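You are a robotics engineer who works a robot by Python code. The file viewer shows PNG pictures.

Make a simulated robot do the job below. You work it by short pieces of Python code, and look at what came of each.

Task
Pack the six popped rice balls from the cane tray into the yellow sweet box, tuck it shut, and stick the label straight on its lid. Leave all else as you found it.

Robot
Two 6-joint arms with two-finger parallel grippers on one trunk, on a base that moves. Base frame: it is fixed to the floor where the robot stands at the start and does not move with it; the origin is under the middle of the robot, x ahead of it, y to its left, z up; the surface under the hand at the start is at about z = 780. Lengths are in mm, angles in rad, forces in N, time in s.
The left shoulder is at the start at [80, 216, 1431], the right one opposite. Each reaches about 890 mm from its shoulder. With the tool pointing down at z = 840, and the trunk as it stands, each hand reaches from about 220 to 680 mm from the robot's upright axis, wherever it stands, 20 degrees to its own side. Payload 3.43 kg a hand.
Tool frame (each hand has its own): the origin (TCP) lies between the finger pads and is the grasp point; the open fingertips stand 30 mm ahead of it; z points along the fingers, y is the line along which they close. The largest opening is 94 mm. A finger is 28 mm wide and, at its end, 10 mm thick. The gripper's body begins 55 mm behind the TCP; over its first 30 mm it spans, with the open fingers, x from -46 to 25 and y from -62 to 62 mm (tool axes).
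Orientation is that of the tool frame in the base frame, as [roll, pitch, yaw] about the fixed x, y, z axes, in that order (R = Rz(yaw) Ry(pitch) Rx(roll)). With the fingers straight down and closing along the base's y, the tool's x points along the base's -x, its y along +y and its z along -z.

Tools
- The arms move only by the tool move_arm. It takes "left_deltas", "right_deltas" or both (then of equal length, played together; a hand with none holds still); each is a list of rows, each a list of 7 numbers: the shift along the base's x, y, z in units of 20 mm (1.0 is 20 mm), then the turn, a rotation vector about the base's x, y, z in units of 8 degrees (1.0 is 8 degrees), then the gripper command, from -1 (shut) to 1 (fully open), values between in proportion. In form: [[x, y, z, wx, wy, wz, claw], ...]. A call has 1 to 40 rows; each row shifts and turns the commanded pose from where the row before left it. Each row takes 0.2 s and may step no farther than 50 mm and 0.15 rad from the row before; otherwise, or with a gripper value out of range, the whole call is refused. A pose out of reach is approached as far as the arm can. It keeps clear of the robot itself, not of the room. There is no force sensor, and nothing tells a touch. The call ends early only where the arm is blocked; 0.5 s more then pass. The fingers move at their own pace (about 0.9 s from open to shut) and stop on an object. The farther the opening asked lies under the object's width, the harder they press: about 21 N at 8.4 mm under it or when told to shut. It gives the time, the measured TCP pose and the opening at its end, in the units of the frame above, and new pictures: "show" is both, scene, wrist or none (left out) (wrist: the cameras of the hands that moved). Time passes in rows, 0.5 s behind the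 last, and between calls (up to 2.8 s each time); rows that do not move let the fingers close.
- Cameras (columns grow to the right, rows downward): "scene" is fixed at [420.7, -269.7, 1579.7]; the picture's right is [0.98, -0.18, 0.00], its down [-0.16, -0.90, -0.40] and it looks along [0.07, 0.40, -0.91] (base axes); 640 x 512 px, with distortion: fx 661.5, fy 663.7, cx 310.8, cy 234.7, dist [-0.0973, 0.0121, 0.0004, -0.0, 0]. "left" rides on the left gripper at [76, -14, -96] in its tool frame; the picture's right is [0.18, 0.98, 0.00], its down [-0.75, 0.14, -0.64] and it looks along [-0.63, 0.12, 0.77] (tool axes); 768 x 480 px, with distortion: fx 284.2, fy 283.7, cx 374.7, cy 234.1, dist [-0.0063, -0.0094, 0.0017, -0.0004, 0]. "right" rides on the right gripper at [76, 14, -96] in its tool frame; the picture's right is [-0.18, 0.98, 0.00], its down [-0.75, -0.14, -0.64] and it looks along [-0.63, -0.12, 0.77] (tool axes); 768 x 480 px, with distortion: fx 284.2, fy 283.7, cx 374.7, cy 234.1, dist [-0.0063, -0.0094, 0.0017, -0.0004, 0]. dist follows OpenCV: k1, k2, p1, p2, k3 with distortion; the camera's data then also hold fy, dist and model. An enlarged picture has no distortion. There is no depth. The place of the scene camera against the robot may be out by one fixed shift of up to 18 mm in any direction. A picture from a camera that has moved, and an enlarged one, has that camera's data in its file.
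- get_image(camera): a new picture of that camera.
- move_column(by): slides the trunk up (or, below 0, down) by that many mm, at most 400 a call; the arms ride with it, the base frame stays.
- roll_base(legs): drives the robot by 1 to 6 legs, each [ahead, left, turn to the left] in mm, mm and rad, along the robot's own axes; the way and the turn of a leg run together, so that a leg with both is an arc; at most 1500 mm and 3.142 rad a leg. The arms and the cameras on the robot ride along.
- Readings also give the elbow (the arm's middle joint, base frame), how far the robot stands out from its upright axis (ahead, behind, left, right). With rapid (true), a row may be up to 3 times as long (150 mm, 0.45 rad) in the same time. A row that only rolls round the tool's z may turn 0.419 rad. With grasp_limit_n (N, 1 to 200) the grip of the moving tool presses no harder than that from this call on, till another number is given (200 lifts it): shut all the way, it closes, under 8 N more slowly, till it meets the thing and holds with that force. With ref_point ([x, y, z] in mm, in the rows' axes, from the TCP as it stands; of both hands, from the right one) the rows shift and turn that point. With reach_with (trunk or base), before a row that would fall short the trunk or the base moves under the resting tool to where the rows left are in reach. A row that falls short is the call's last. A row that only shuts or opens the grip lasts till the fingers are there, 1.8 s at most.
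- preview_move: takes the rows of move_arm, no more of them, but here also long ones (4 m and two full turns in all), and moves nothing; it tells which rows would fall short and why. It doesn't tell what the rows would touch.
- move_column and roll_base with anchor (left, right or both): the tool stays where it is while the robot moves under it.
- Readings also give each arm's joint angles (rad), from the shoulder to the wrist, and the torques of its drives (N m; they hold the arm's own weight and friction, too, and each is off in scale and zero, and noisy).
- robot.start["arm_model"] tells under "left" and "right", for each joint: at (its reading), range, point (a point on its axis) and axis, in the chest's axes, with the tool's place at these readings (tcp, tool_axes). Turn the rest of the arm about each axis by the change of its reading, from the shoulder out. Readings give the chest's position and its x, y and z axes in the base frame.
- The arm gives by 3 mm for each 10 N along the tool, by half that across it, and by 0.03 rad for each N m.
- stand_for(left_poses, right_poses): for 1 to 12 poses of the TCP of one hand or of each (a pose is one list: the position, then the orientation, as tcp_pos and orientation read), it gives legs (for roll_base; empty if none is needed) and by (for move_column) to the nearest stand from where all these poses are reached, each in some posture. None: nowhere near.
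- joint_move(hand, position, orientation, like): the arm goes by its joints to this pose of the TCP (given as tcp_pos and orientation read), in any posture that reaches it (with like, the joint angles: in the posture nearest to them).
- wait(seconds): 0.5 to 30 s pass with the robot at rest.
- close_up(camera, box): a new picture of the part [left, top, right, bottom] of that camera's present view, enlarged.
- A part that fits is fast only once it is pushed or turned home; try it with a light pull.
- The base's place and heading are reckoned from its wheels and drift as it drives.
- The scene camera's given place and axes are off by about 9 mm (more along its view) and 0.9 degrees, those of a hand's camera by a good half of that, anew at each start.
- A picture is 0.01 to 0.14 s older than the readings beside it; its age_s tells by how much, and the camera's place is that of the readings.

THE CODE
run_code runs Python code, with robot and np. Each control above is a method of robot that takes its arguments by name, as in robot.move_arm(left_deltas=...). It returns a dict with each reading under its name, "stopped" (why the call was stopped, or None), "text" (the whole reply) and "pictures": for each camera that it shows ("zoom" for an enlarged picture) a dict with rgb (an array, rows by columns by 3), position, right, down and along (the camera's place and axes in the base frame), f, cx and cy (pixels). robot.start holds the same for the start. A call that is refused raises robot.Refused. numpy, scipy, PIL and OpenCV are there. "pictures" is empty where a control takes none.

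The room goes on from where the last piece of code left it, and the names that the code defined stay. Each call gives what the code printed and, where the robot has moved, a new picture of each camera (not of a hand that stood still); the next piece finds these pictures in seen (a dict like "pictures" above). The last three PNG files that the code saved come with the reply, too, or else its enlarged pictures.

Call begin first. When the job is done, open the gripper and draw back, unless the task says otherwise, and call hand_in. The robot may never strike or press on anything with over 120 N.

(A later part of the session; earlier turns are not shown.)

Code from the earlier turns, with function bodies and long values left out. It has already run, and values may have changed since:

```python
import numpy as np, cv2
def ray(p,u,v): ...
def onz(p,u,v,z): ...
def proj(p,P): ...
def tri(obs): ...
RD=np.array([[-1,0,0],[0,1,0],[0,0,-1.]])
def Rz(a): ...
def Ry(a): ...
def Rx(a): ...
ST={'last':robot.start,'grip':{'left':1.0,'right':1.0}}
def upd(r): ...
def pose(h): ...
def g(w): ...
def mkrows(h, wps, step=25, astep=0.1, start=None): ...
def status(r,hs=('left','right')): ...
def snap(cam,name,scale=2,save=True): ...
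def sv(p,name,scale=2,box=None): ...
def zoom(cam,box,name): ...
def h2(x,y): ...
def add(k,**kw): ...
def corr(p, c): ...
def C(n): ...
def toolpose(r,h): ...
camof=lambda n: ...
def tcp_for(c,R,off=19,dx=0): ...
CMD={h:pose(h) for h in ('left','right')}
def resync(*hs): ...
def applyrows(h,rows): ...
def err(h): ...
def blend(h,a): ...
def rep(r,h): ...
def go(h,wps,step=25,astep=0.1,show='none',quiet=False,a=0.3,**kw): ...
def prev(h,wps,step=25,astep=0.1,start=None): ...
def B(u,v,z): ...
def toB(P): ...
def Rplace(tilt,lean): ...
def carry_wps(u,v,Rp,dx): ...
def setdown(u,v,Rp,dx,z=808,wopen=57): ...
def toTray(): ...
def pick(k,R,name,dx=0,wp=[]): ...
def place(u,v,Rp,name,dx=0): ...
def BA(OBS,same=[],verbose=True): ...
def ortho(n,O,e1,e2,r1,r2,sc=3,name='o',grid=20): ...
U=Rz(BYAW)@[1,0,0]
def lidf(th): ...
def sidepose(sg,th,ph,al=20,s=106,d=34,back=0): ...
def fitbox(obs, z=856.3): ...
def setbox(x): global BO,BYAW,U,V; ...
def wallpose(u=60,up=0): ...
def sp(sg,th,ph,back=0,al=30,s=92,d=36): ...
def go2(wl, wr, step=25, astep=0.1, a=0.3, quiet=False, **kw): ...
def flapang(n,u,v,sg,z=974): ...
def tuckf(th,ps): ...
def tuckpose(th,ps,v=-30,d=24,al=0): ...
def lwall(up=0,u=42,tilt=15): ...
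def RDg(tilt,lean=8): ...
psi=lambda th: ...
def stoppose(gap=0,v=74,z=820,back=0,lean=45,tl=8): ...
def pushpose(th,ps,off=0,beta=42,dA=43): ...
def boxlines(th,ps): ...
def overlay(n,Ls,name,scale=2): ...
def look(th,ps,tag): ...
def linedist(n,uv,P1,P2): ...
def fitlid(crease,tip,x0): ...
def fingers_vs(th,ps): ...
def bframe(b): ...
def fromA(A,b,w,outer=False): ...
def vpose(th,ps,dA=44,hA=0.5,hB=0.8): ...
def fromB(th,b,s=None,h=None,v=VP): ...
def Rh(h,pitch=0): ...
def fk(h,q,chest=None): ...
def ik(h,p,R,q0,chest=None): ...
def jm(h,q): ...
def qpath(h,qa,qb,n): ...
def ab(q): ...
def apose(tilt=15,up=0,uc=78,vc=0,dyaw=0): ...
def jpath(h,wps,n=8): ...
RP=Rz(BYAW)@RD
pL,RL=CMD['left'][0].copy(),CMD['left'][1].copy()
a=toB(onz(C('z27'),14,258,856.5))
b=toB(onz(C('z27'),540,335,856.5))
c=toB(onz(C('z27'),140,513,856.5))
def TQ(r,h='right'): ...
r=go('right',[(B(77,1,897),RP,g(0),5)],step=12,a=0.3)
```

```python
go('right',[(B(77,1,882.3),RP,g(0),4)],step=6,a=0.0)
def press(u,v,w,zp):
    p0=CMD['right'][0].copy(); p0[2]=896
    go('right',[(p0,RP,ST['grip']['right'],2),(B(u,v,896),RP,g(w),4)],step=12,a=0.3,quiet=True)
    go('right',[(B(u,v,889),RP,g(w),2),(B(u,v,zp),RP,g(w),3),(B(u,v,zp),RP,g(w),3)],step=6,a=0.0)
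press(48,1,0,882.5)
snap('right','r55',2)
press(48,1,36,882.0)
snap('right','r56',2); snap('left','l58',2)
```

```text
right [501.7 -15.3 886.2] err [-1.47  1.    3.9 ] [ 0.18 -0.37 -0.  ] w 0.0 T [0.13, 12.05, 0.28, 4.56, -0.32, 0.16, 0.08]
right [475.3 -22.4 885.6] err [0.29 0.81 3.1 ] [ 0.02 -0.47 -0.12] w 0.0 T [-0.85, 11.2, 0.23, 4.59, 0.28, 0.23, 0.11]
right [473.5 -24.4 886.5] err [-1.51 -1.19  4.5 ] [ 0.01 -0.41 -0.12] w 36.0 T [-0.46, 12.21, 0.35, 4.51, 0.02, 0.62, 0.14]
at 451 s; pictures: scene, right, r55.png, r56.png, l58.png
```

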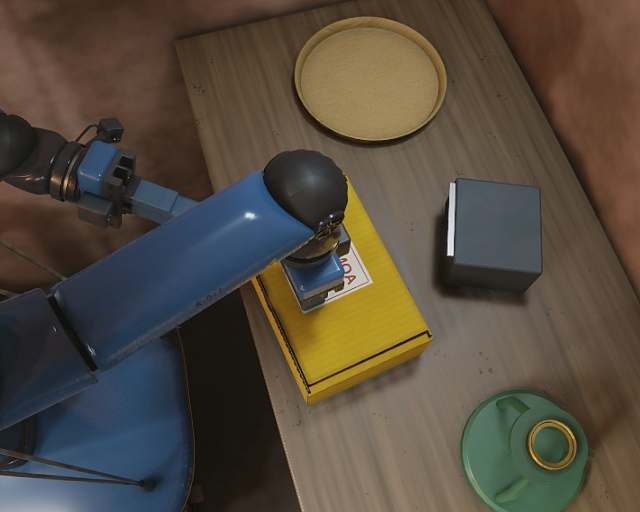

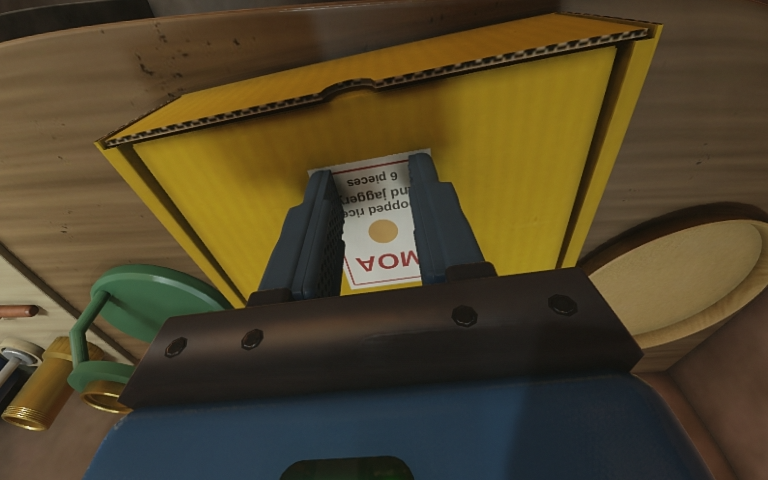

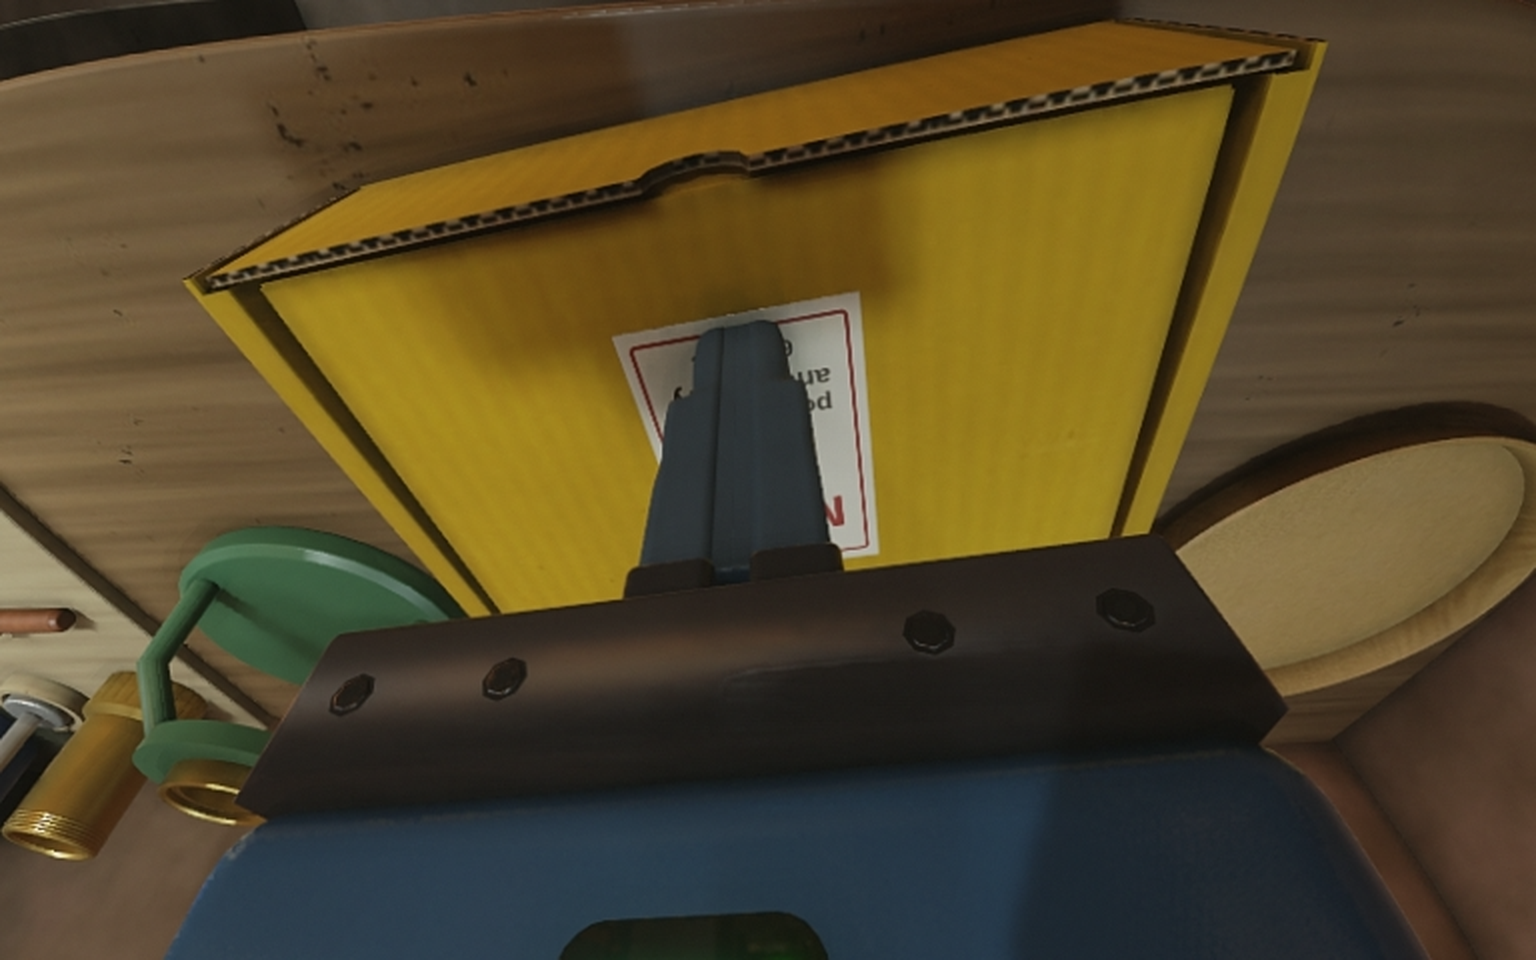

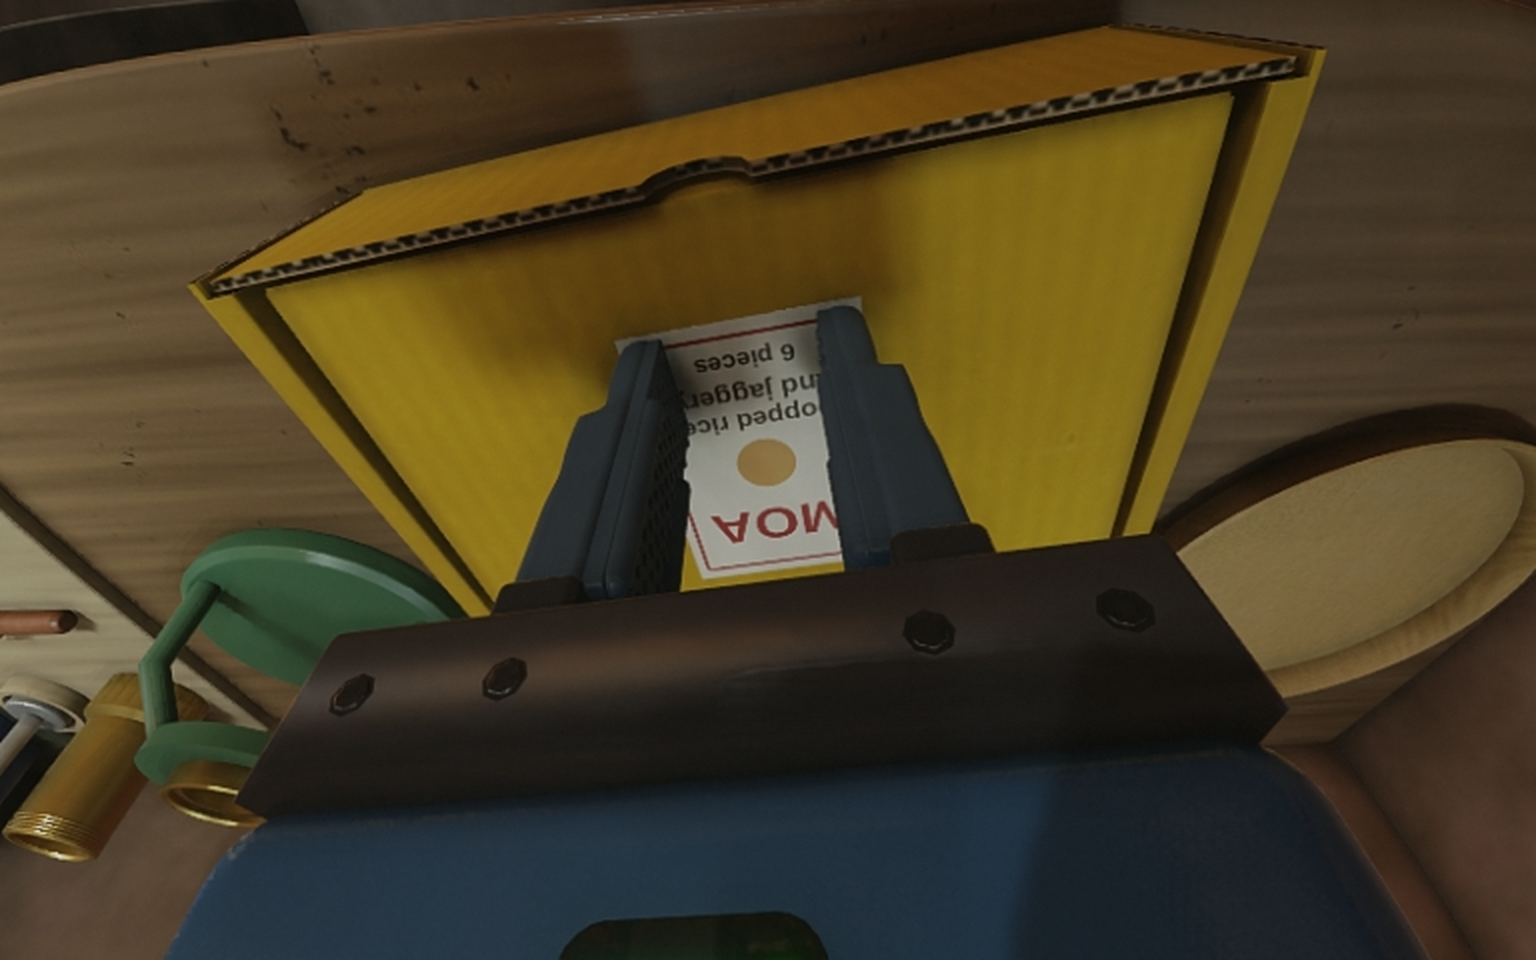

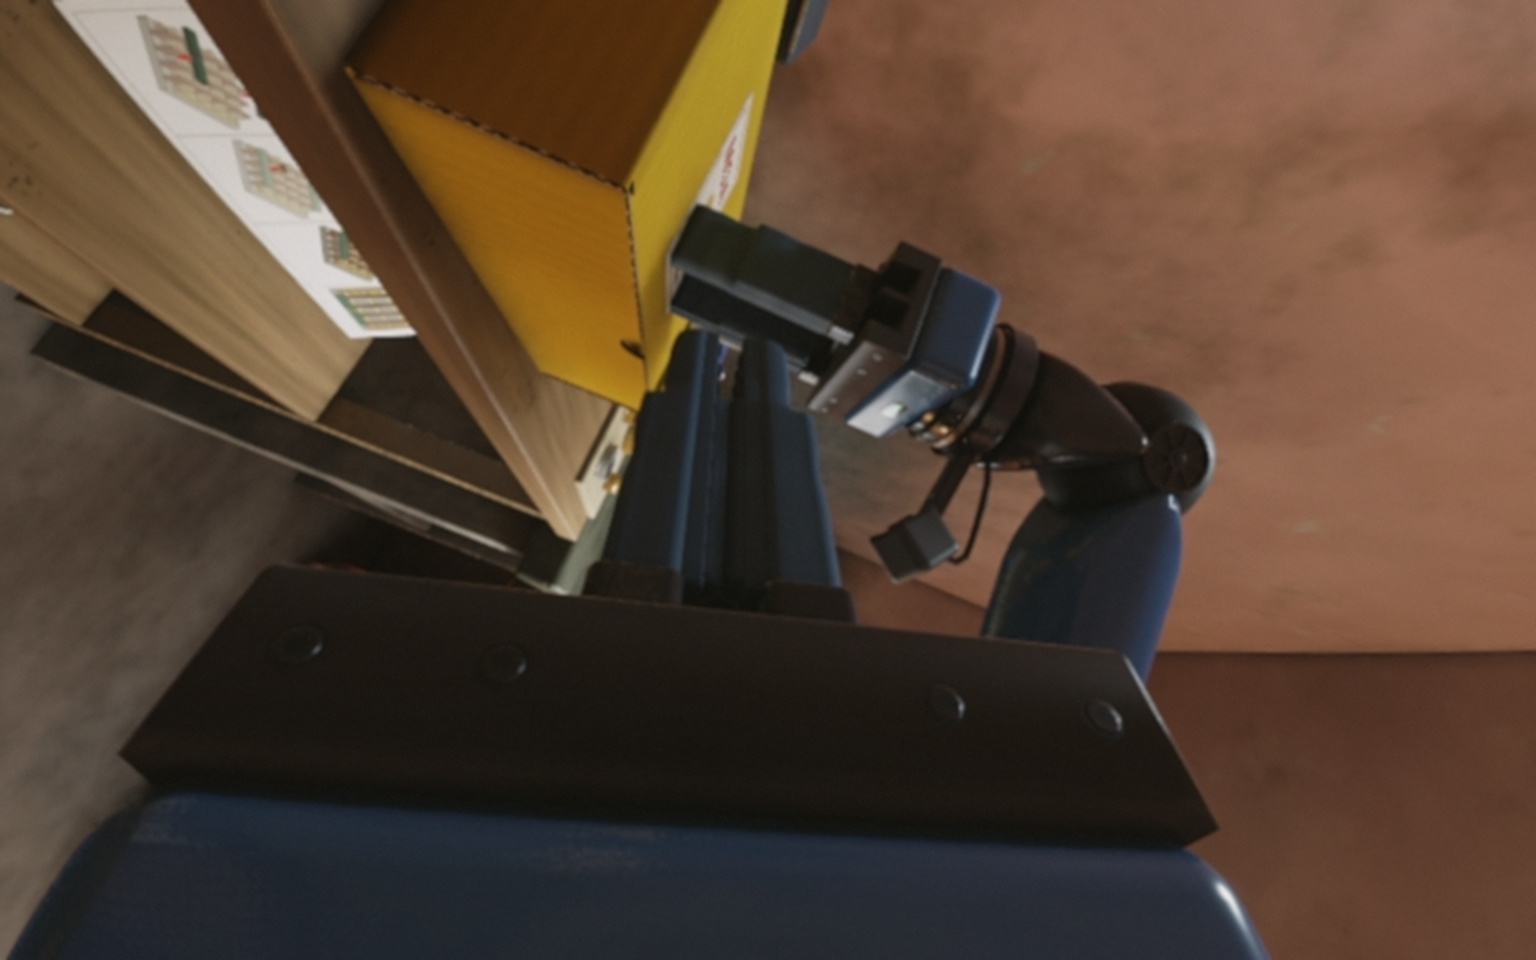

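```python
press(78,1,36,882.5)
press(108,1,36,883)
press(108,1,0,883)
go('right',[(B(108,1,900),RP,g(0),2),(B(70,1,960),RP,g(90),6)],step=15,a=0.3)
snap('right','r57',2); snap('left','l59',2)
```

```text
right [503.3 -16.5 887.1] err [-0.84 -0.44  4.6 ] [-0.04 -0.48 -0.06] w 36.0 T [-0.54, 12.05, 0.03, 4.11, 0.1, 0.49, 0.15]
right [534.   -8.7 886.9] err [0.72 0.21 3.9 ] [ 0.14 -0.44 -0.23] w 36.0 T [-0.76, 13.94, 0.02, 4.17, 0.06, 0.5, 0.15]
right [533.8  -8.7 885.1] err [0.52 0.21 2.1 ] [-0.05 -0.42 -0.06] w 0.0 T [0.19, 13.51, 0.23, 3.71, -0.31, 0.38, 0.15]
right [496.1 -17.9 959.2] err [-0.27  0.07 -0.8 ] [-0.07 -0.08  0.06] w 89.4 T [-0.42, 15.23, 0.04, 6.48, -0.08, -0.03, 0.16]
at 464 s; pictures: scene, right, r57.png, l59.png
```

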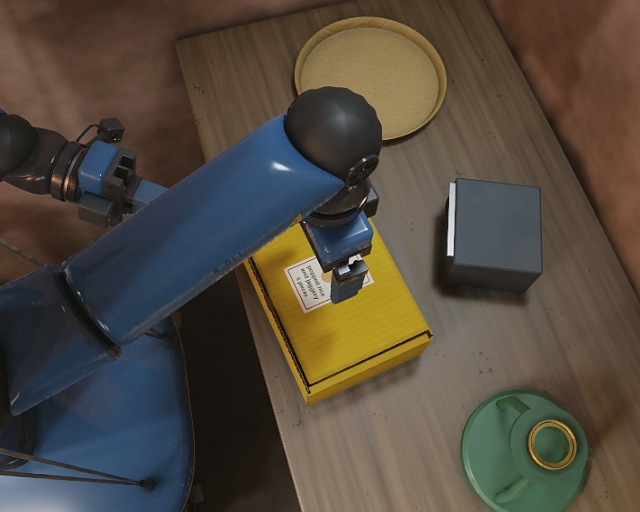

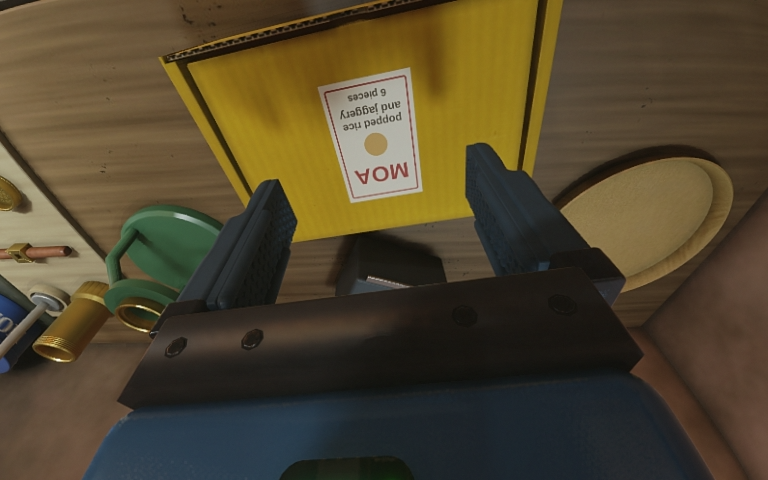

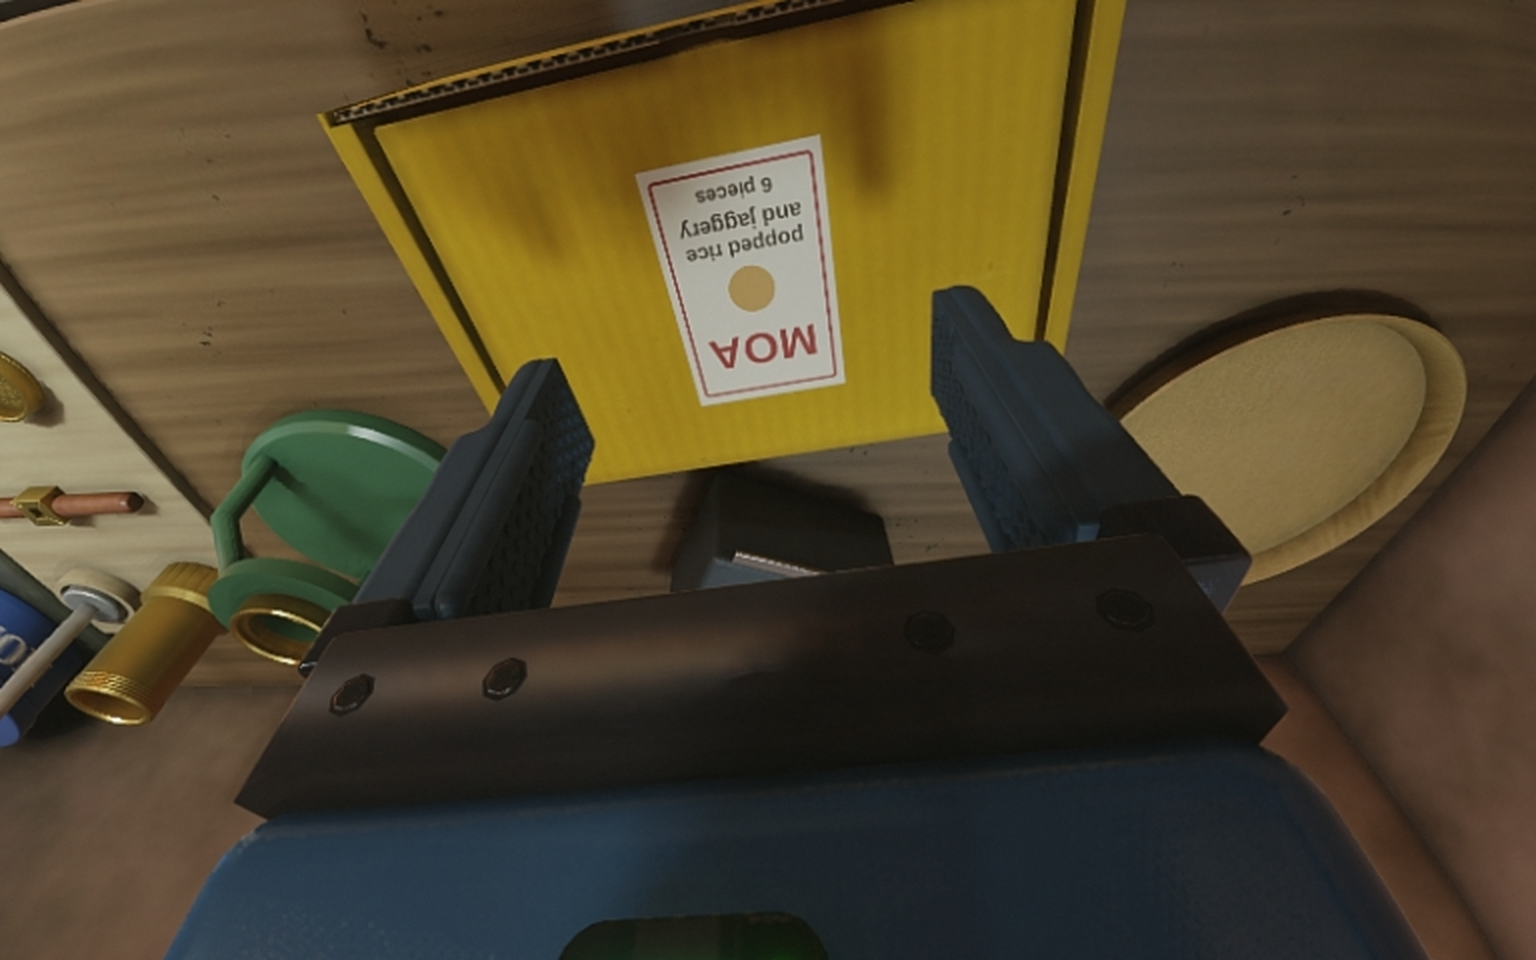

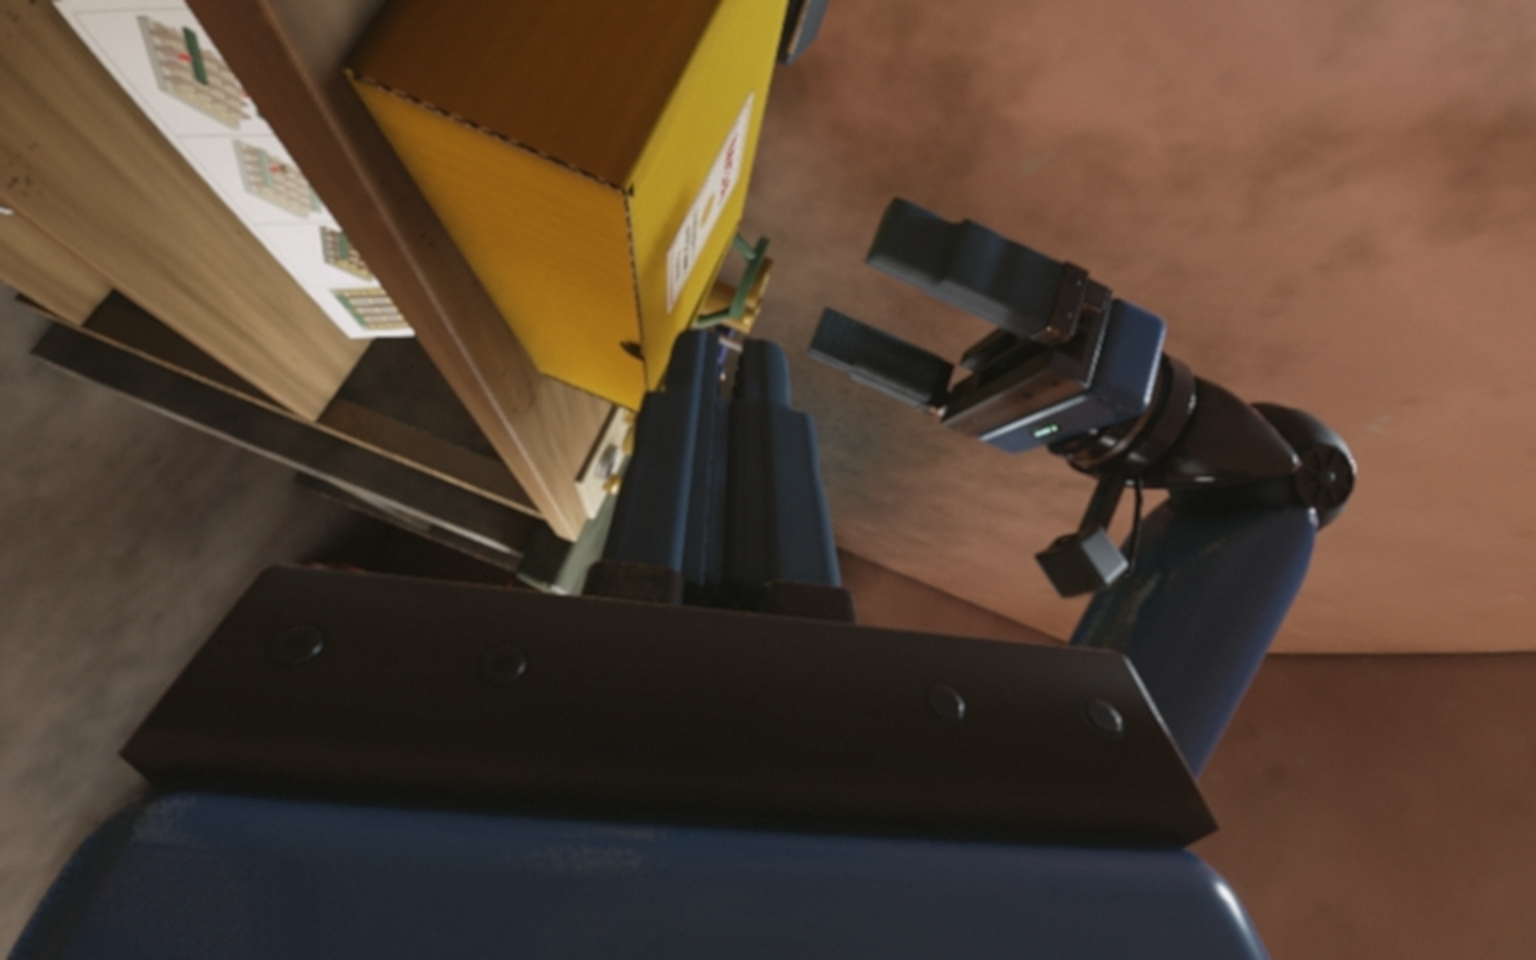

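```python
go('right',[(B(77,1,897),RP,g(30),8)],step=12,a=0.3)
go('right',[(B(77,1,889),RP,g(30),2),(B(77,1,884.3),RP,g(30),3)],step=6,a=0.0)
snap('right','r58',2,save=False); zoom('scene',[215,160,455,420],'z28')
pP=CMD['right'][0].copy()
go('right',[(pP+np.array([7,0.5,0]),RP,g(30),6)],step=6,a=0.0)
snap('right','r59',2); zoom('scene',[215,160,455,420],'z29')
```

```text
right [501.5 -17.3 897.1] err [-1.67 -1.    0.1 ] [-0.23  0.06 -0.06] w 30.5 T [-0.48, 14.64, 0.16, 6.82, -0.12, 0.09, 0.15]
right [502.7 -14.8 886.3] err [-0.47  1.5   2.  ] [-0.2  -0.05 -0.06] w 30.5 T [-0.26, 13.71, 0.1, 4.72, -0.07, 0.1, 0.1]
right [510.1 -15.  885.8] err [-0.07  0.8   1.5 ] [-0.12  0.09 -0.06] w 30.8 T [0.39, 15.24, 0.3, 5.19, -0.4, 0.66, 0.16]
at 469 s; pictures: scene, right, z28.png, r59.png, z29.png
```

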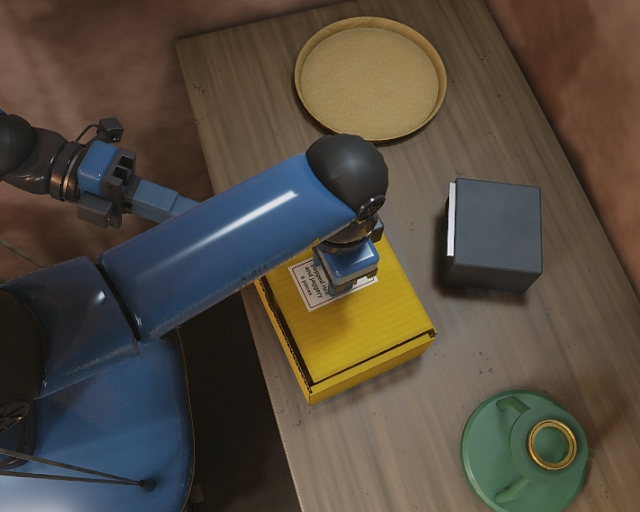

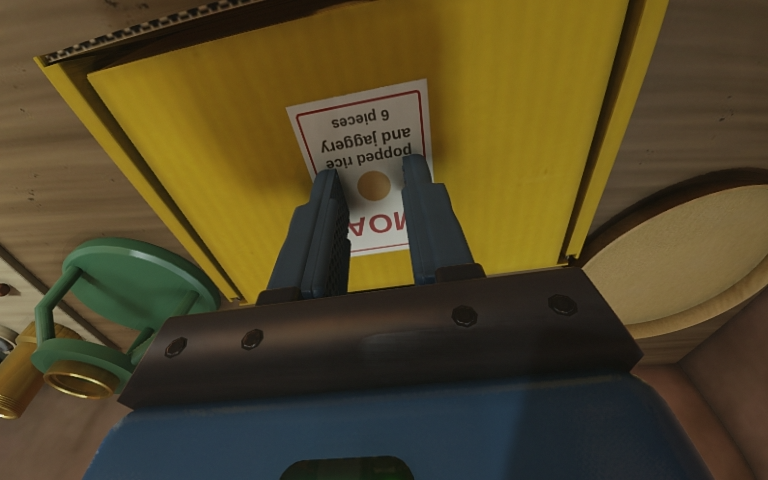

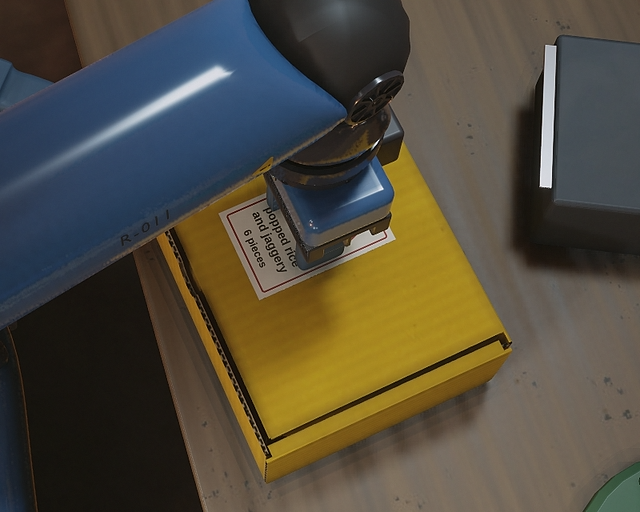

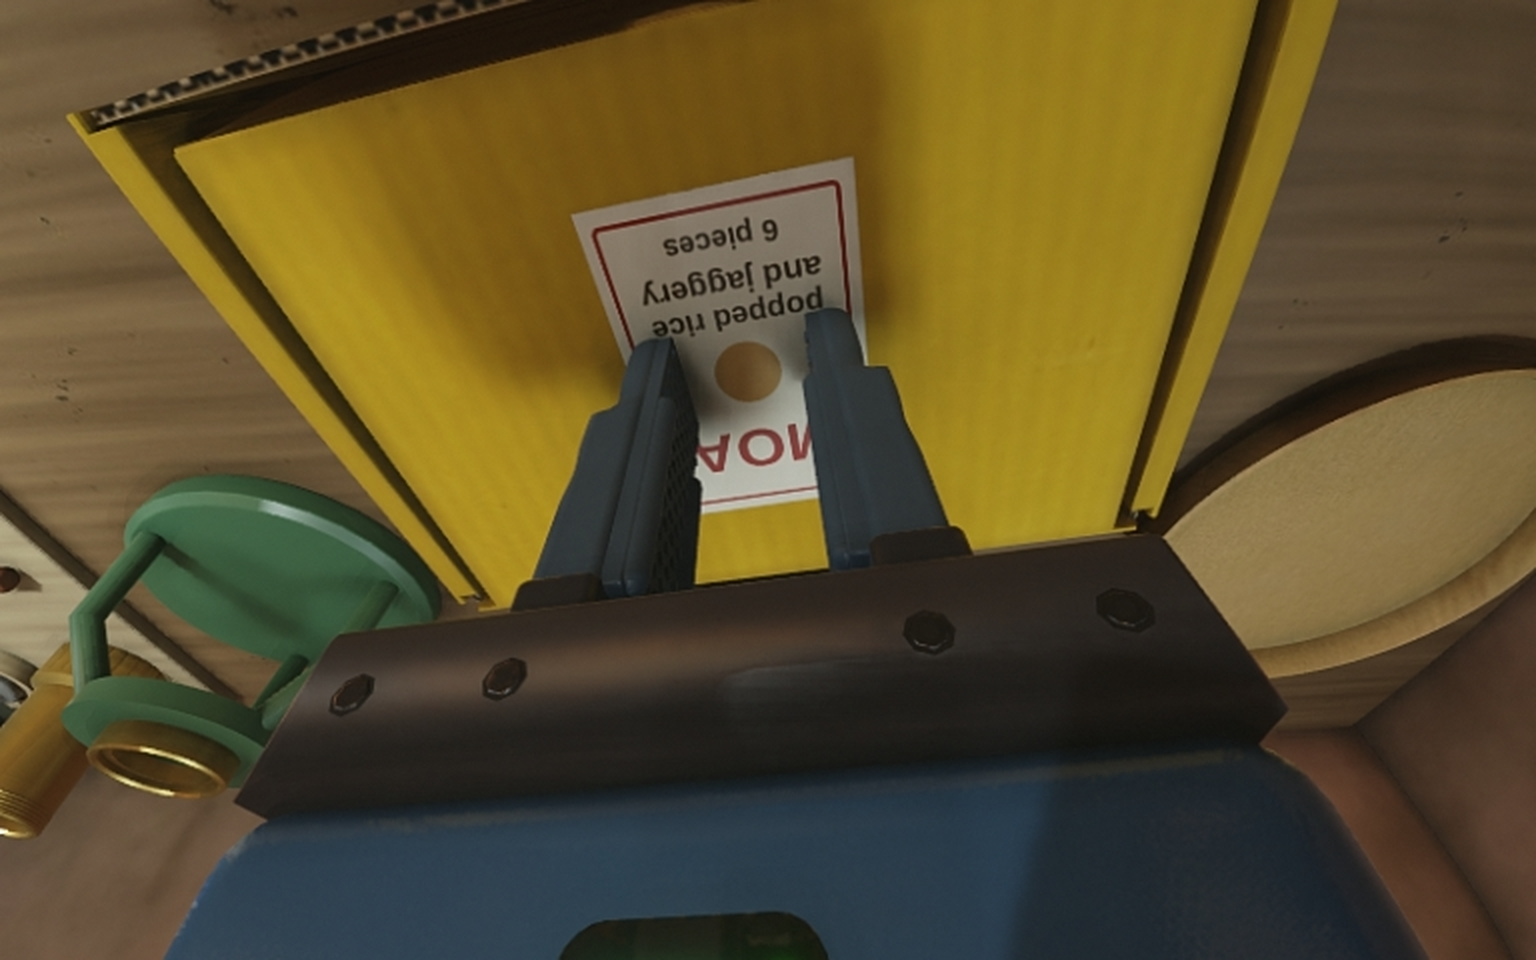

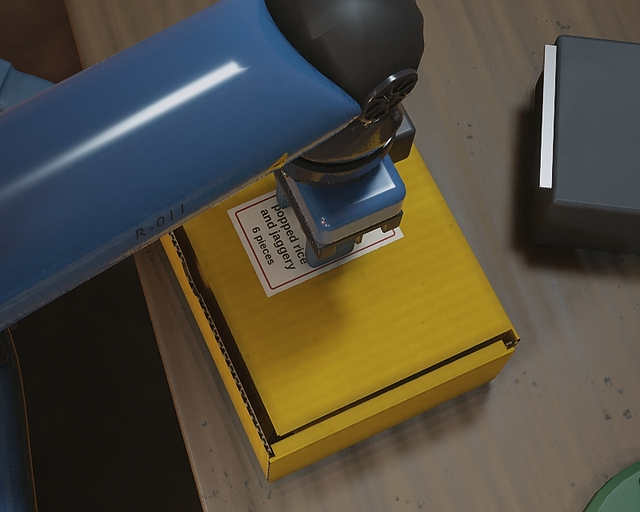

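```python
go('right',[(pP+np.array([1.5,0.0,0]),RP,g(30),6)],step=6,a=0.0)
snap('right','r60',2); zoom('scene',[215,160,455,420],'z30'); snap('left','l60',2)
```

```text
right [507.8 -15.5 885.3] err [3.13 0.8  1.  ] [-0.02 -0.3  -0.  ] w 30.3 T [-1.16, 10.92, 0.4, 4.44, 0.08, -0.54, 0.12]
at 470 s; pictures: scene, r60.png, z30.png, l60.png
```

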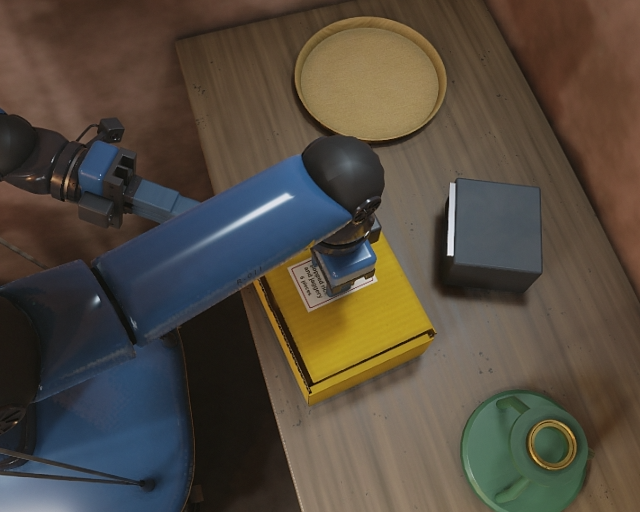

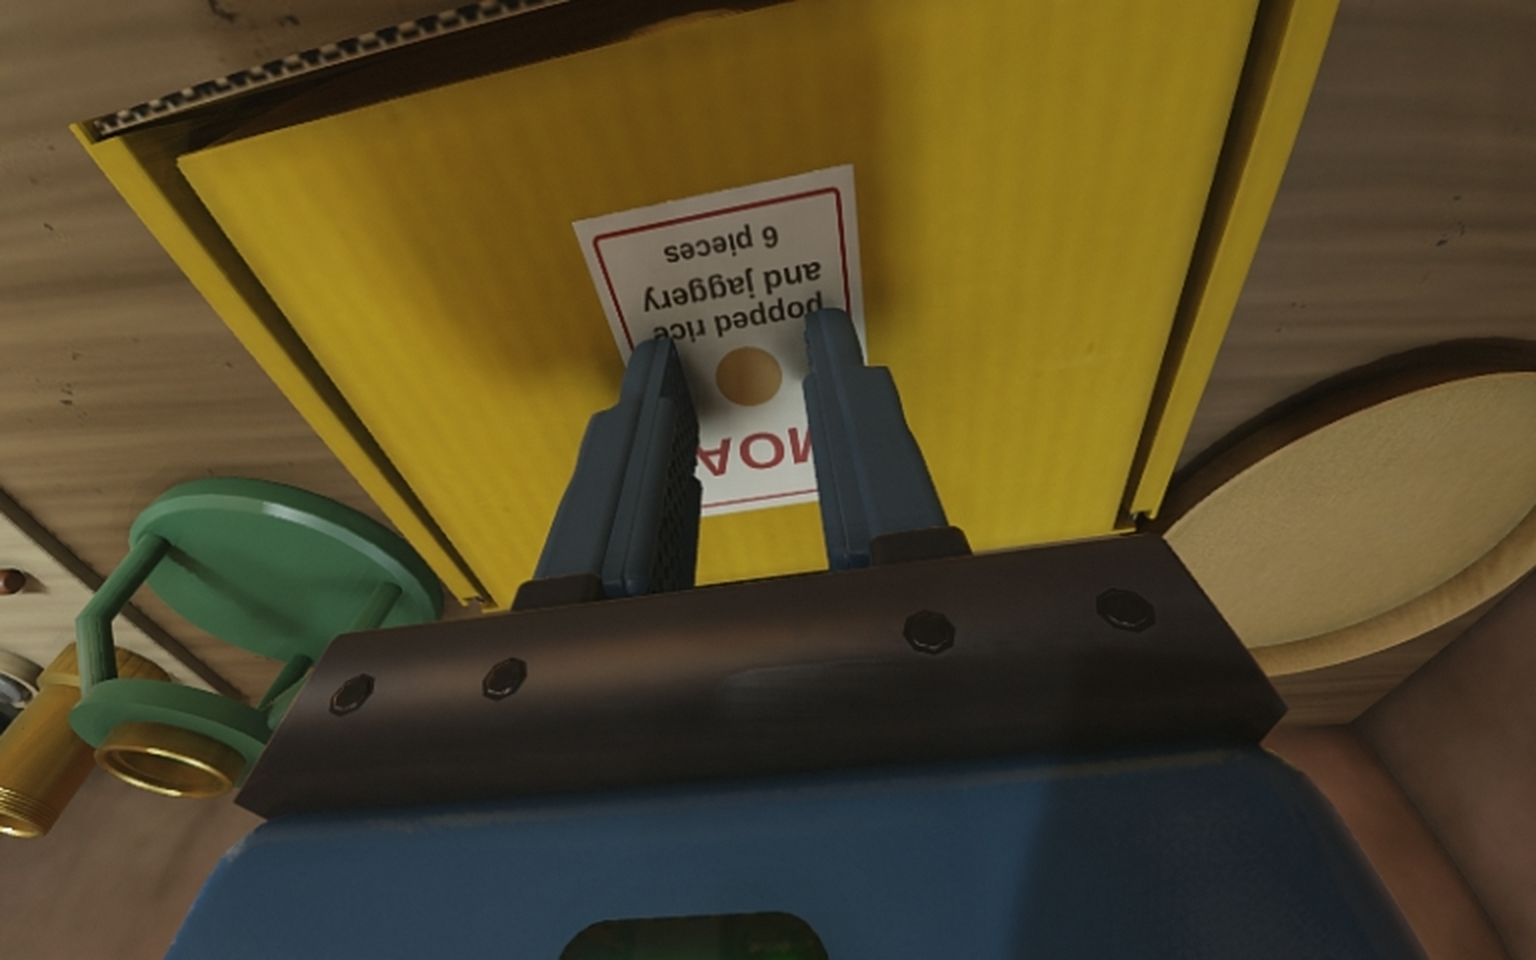

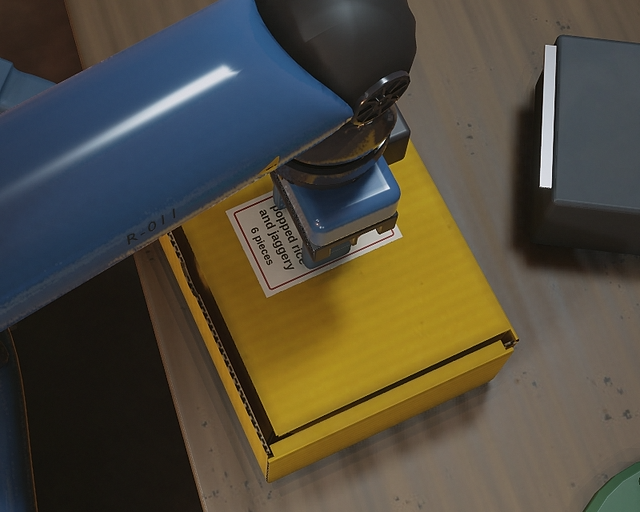

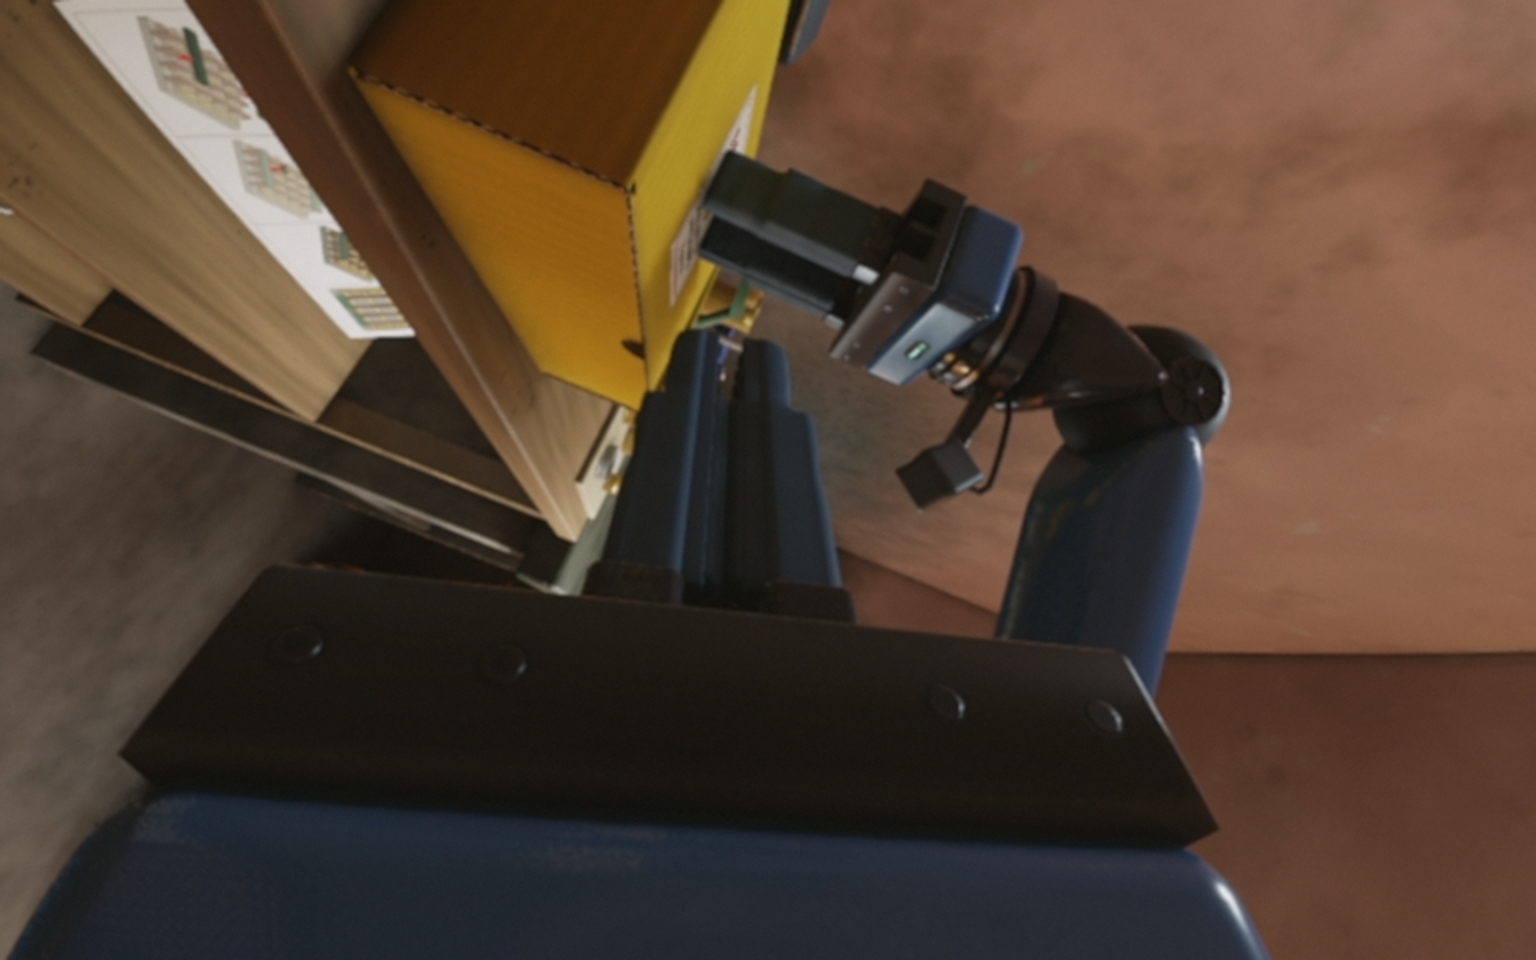

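```python
p1=pP+np.array([1.5,0,-1.5])
go('right',[(p1,RP,g(30),2),(p1-4*U,RP,g(30),5)],step=6,a=0.0)
snap('right','r61',2); zoom('scene',[215,160,455,420],'z31')
```

```text
right [503.3 -16.3 885. ] err [2.51 0.95 2.2 ] [-0.05 -0.42  0.06] w 30.3 T [-1.04, 11.18, 0.24, 3.36, -0.02, -0.59, 0.16]
at 472 s; pictures: scene, right, r61.png, z31.png
```

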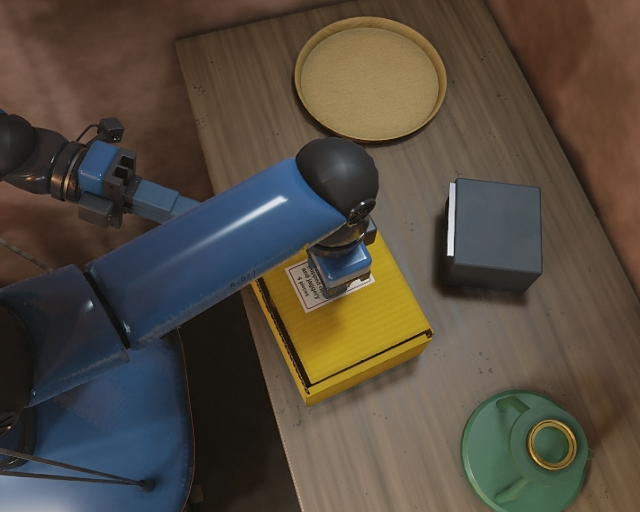

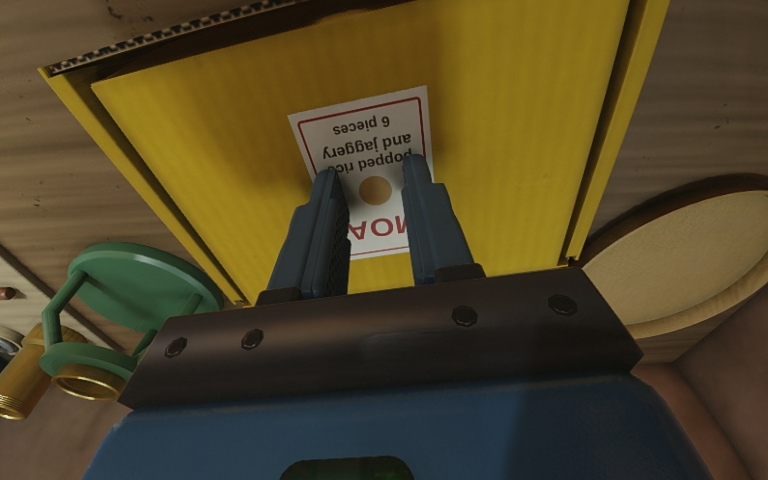

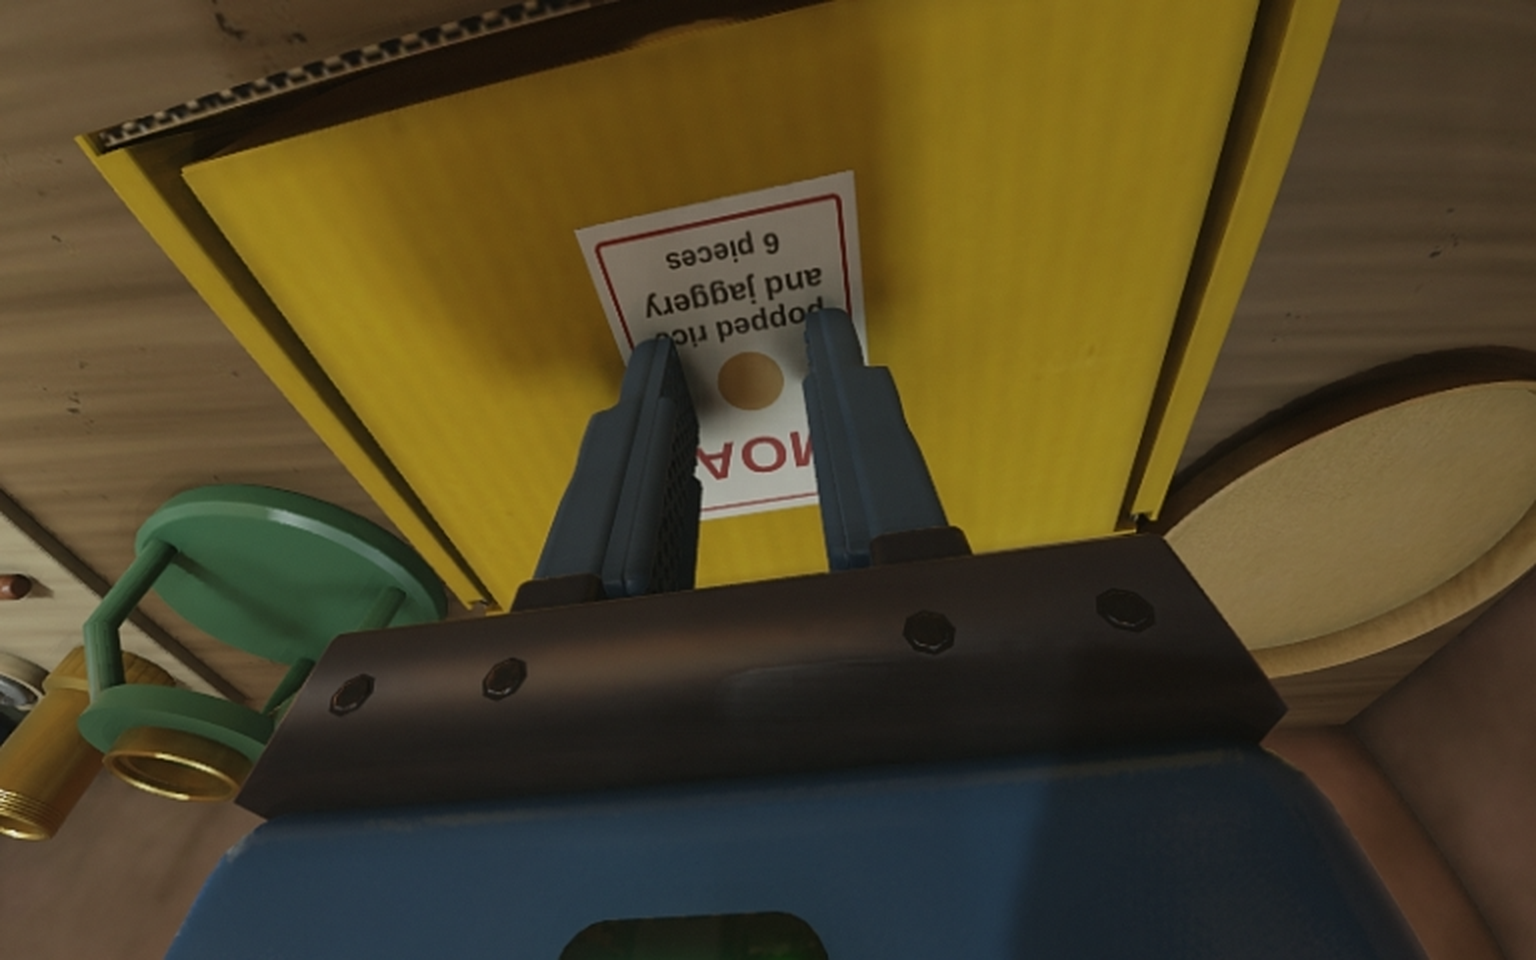

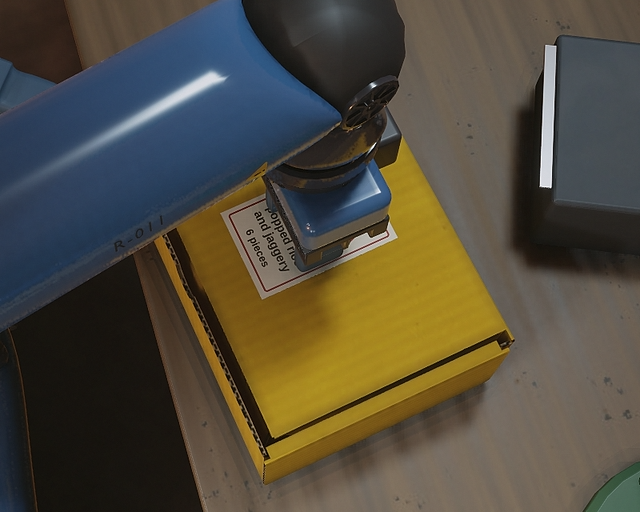

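```python
p2=CMD['right'][0].copy()
go('right',[(p2+np.array([2,0.5,3]),RP,g(30),2),(p2+np.array([2,0.5,20]),RP,g(30),2)],step=8,a=0.0)
RP2=Rz(8)@RD
go('right',[(np.array([590,-20,930.]),RP2,g(80))],step=15,a=0.3)
snap('right','r62',2); zoom('scene',[215,160,455,420],'z32'); snap('left','l61',2)
```

```text
right [502.1 -16.9 903.3] err [-0.69 -0.15  0.5 ] [-0.23  0.06  0.11] w 30.3 T [-0.07, 15.63, 0.19, 6.11, -0.13, 0.11, 0.06]
right [591.3 -20.3 930.2] err [ 1.3 -0.3  0.2] [-0.22  0.08  0.51] w 79.6 T [0.05, 18.92, 0.21, 6.38, -0.17, -0.04, 0.11]
at 475 s; pictures: scene, right, r62.png, z32.png, l61.png
```

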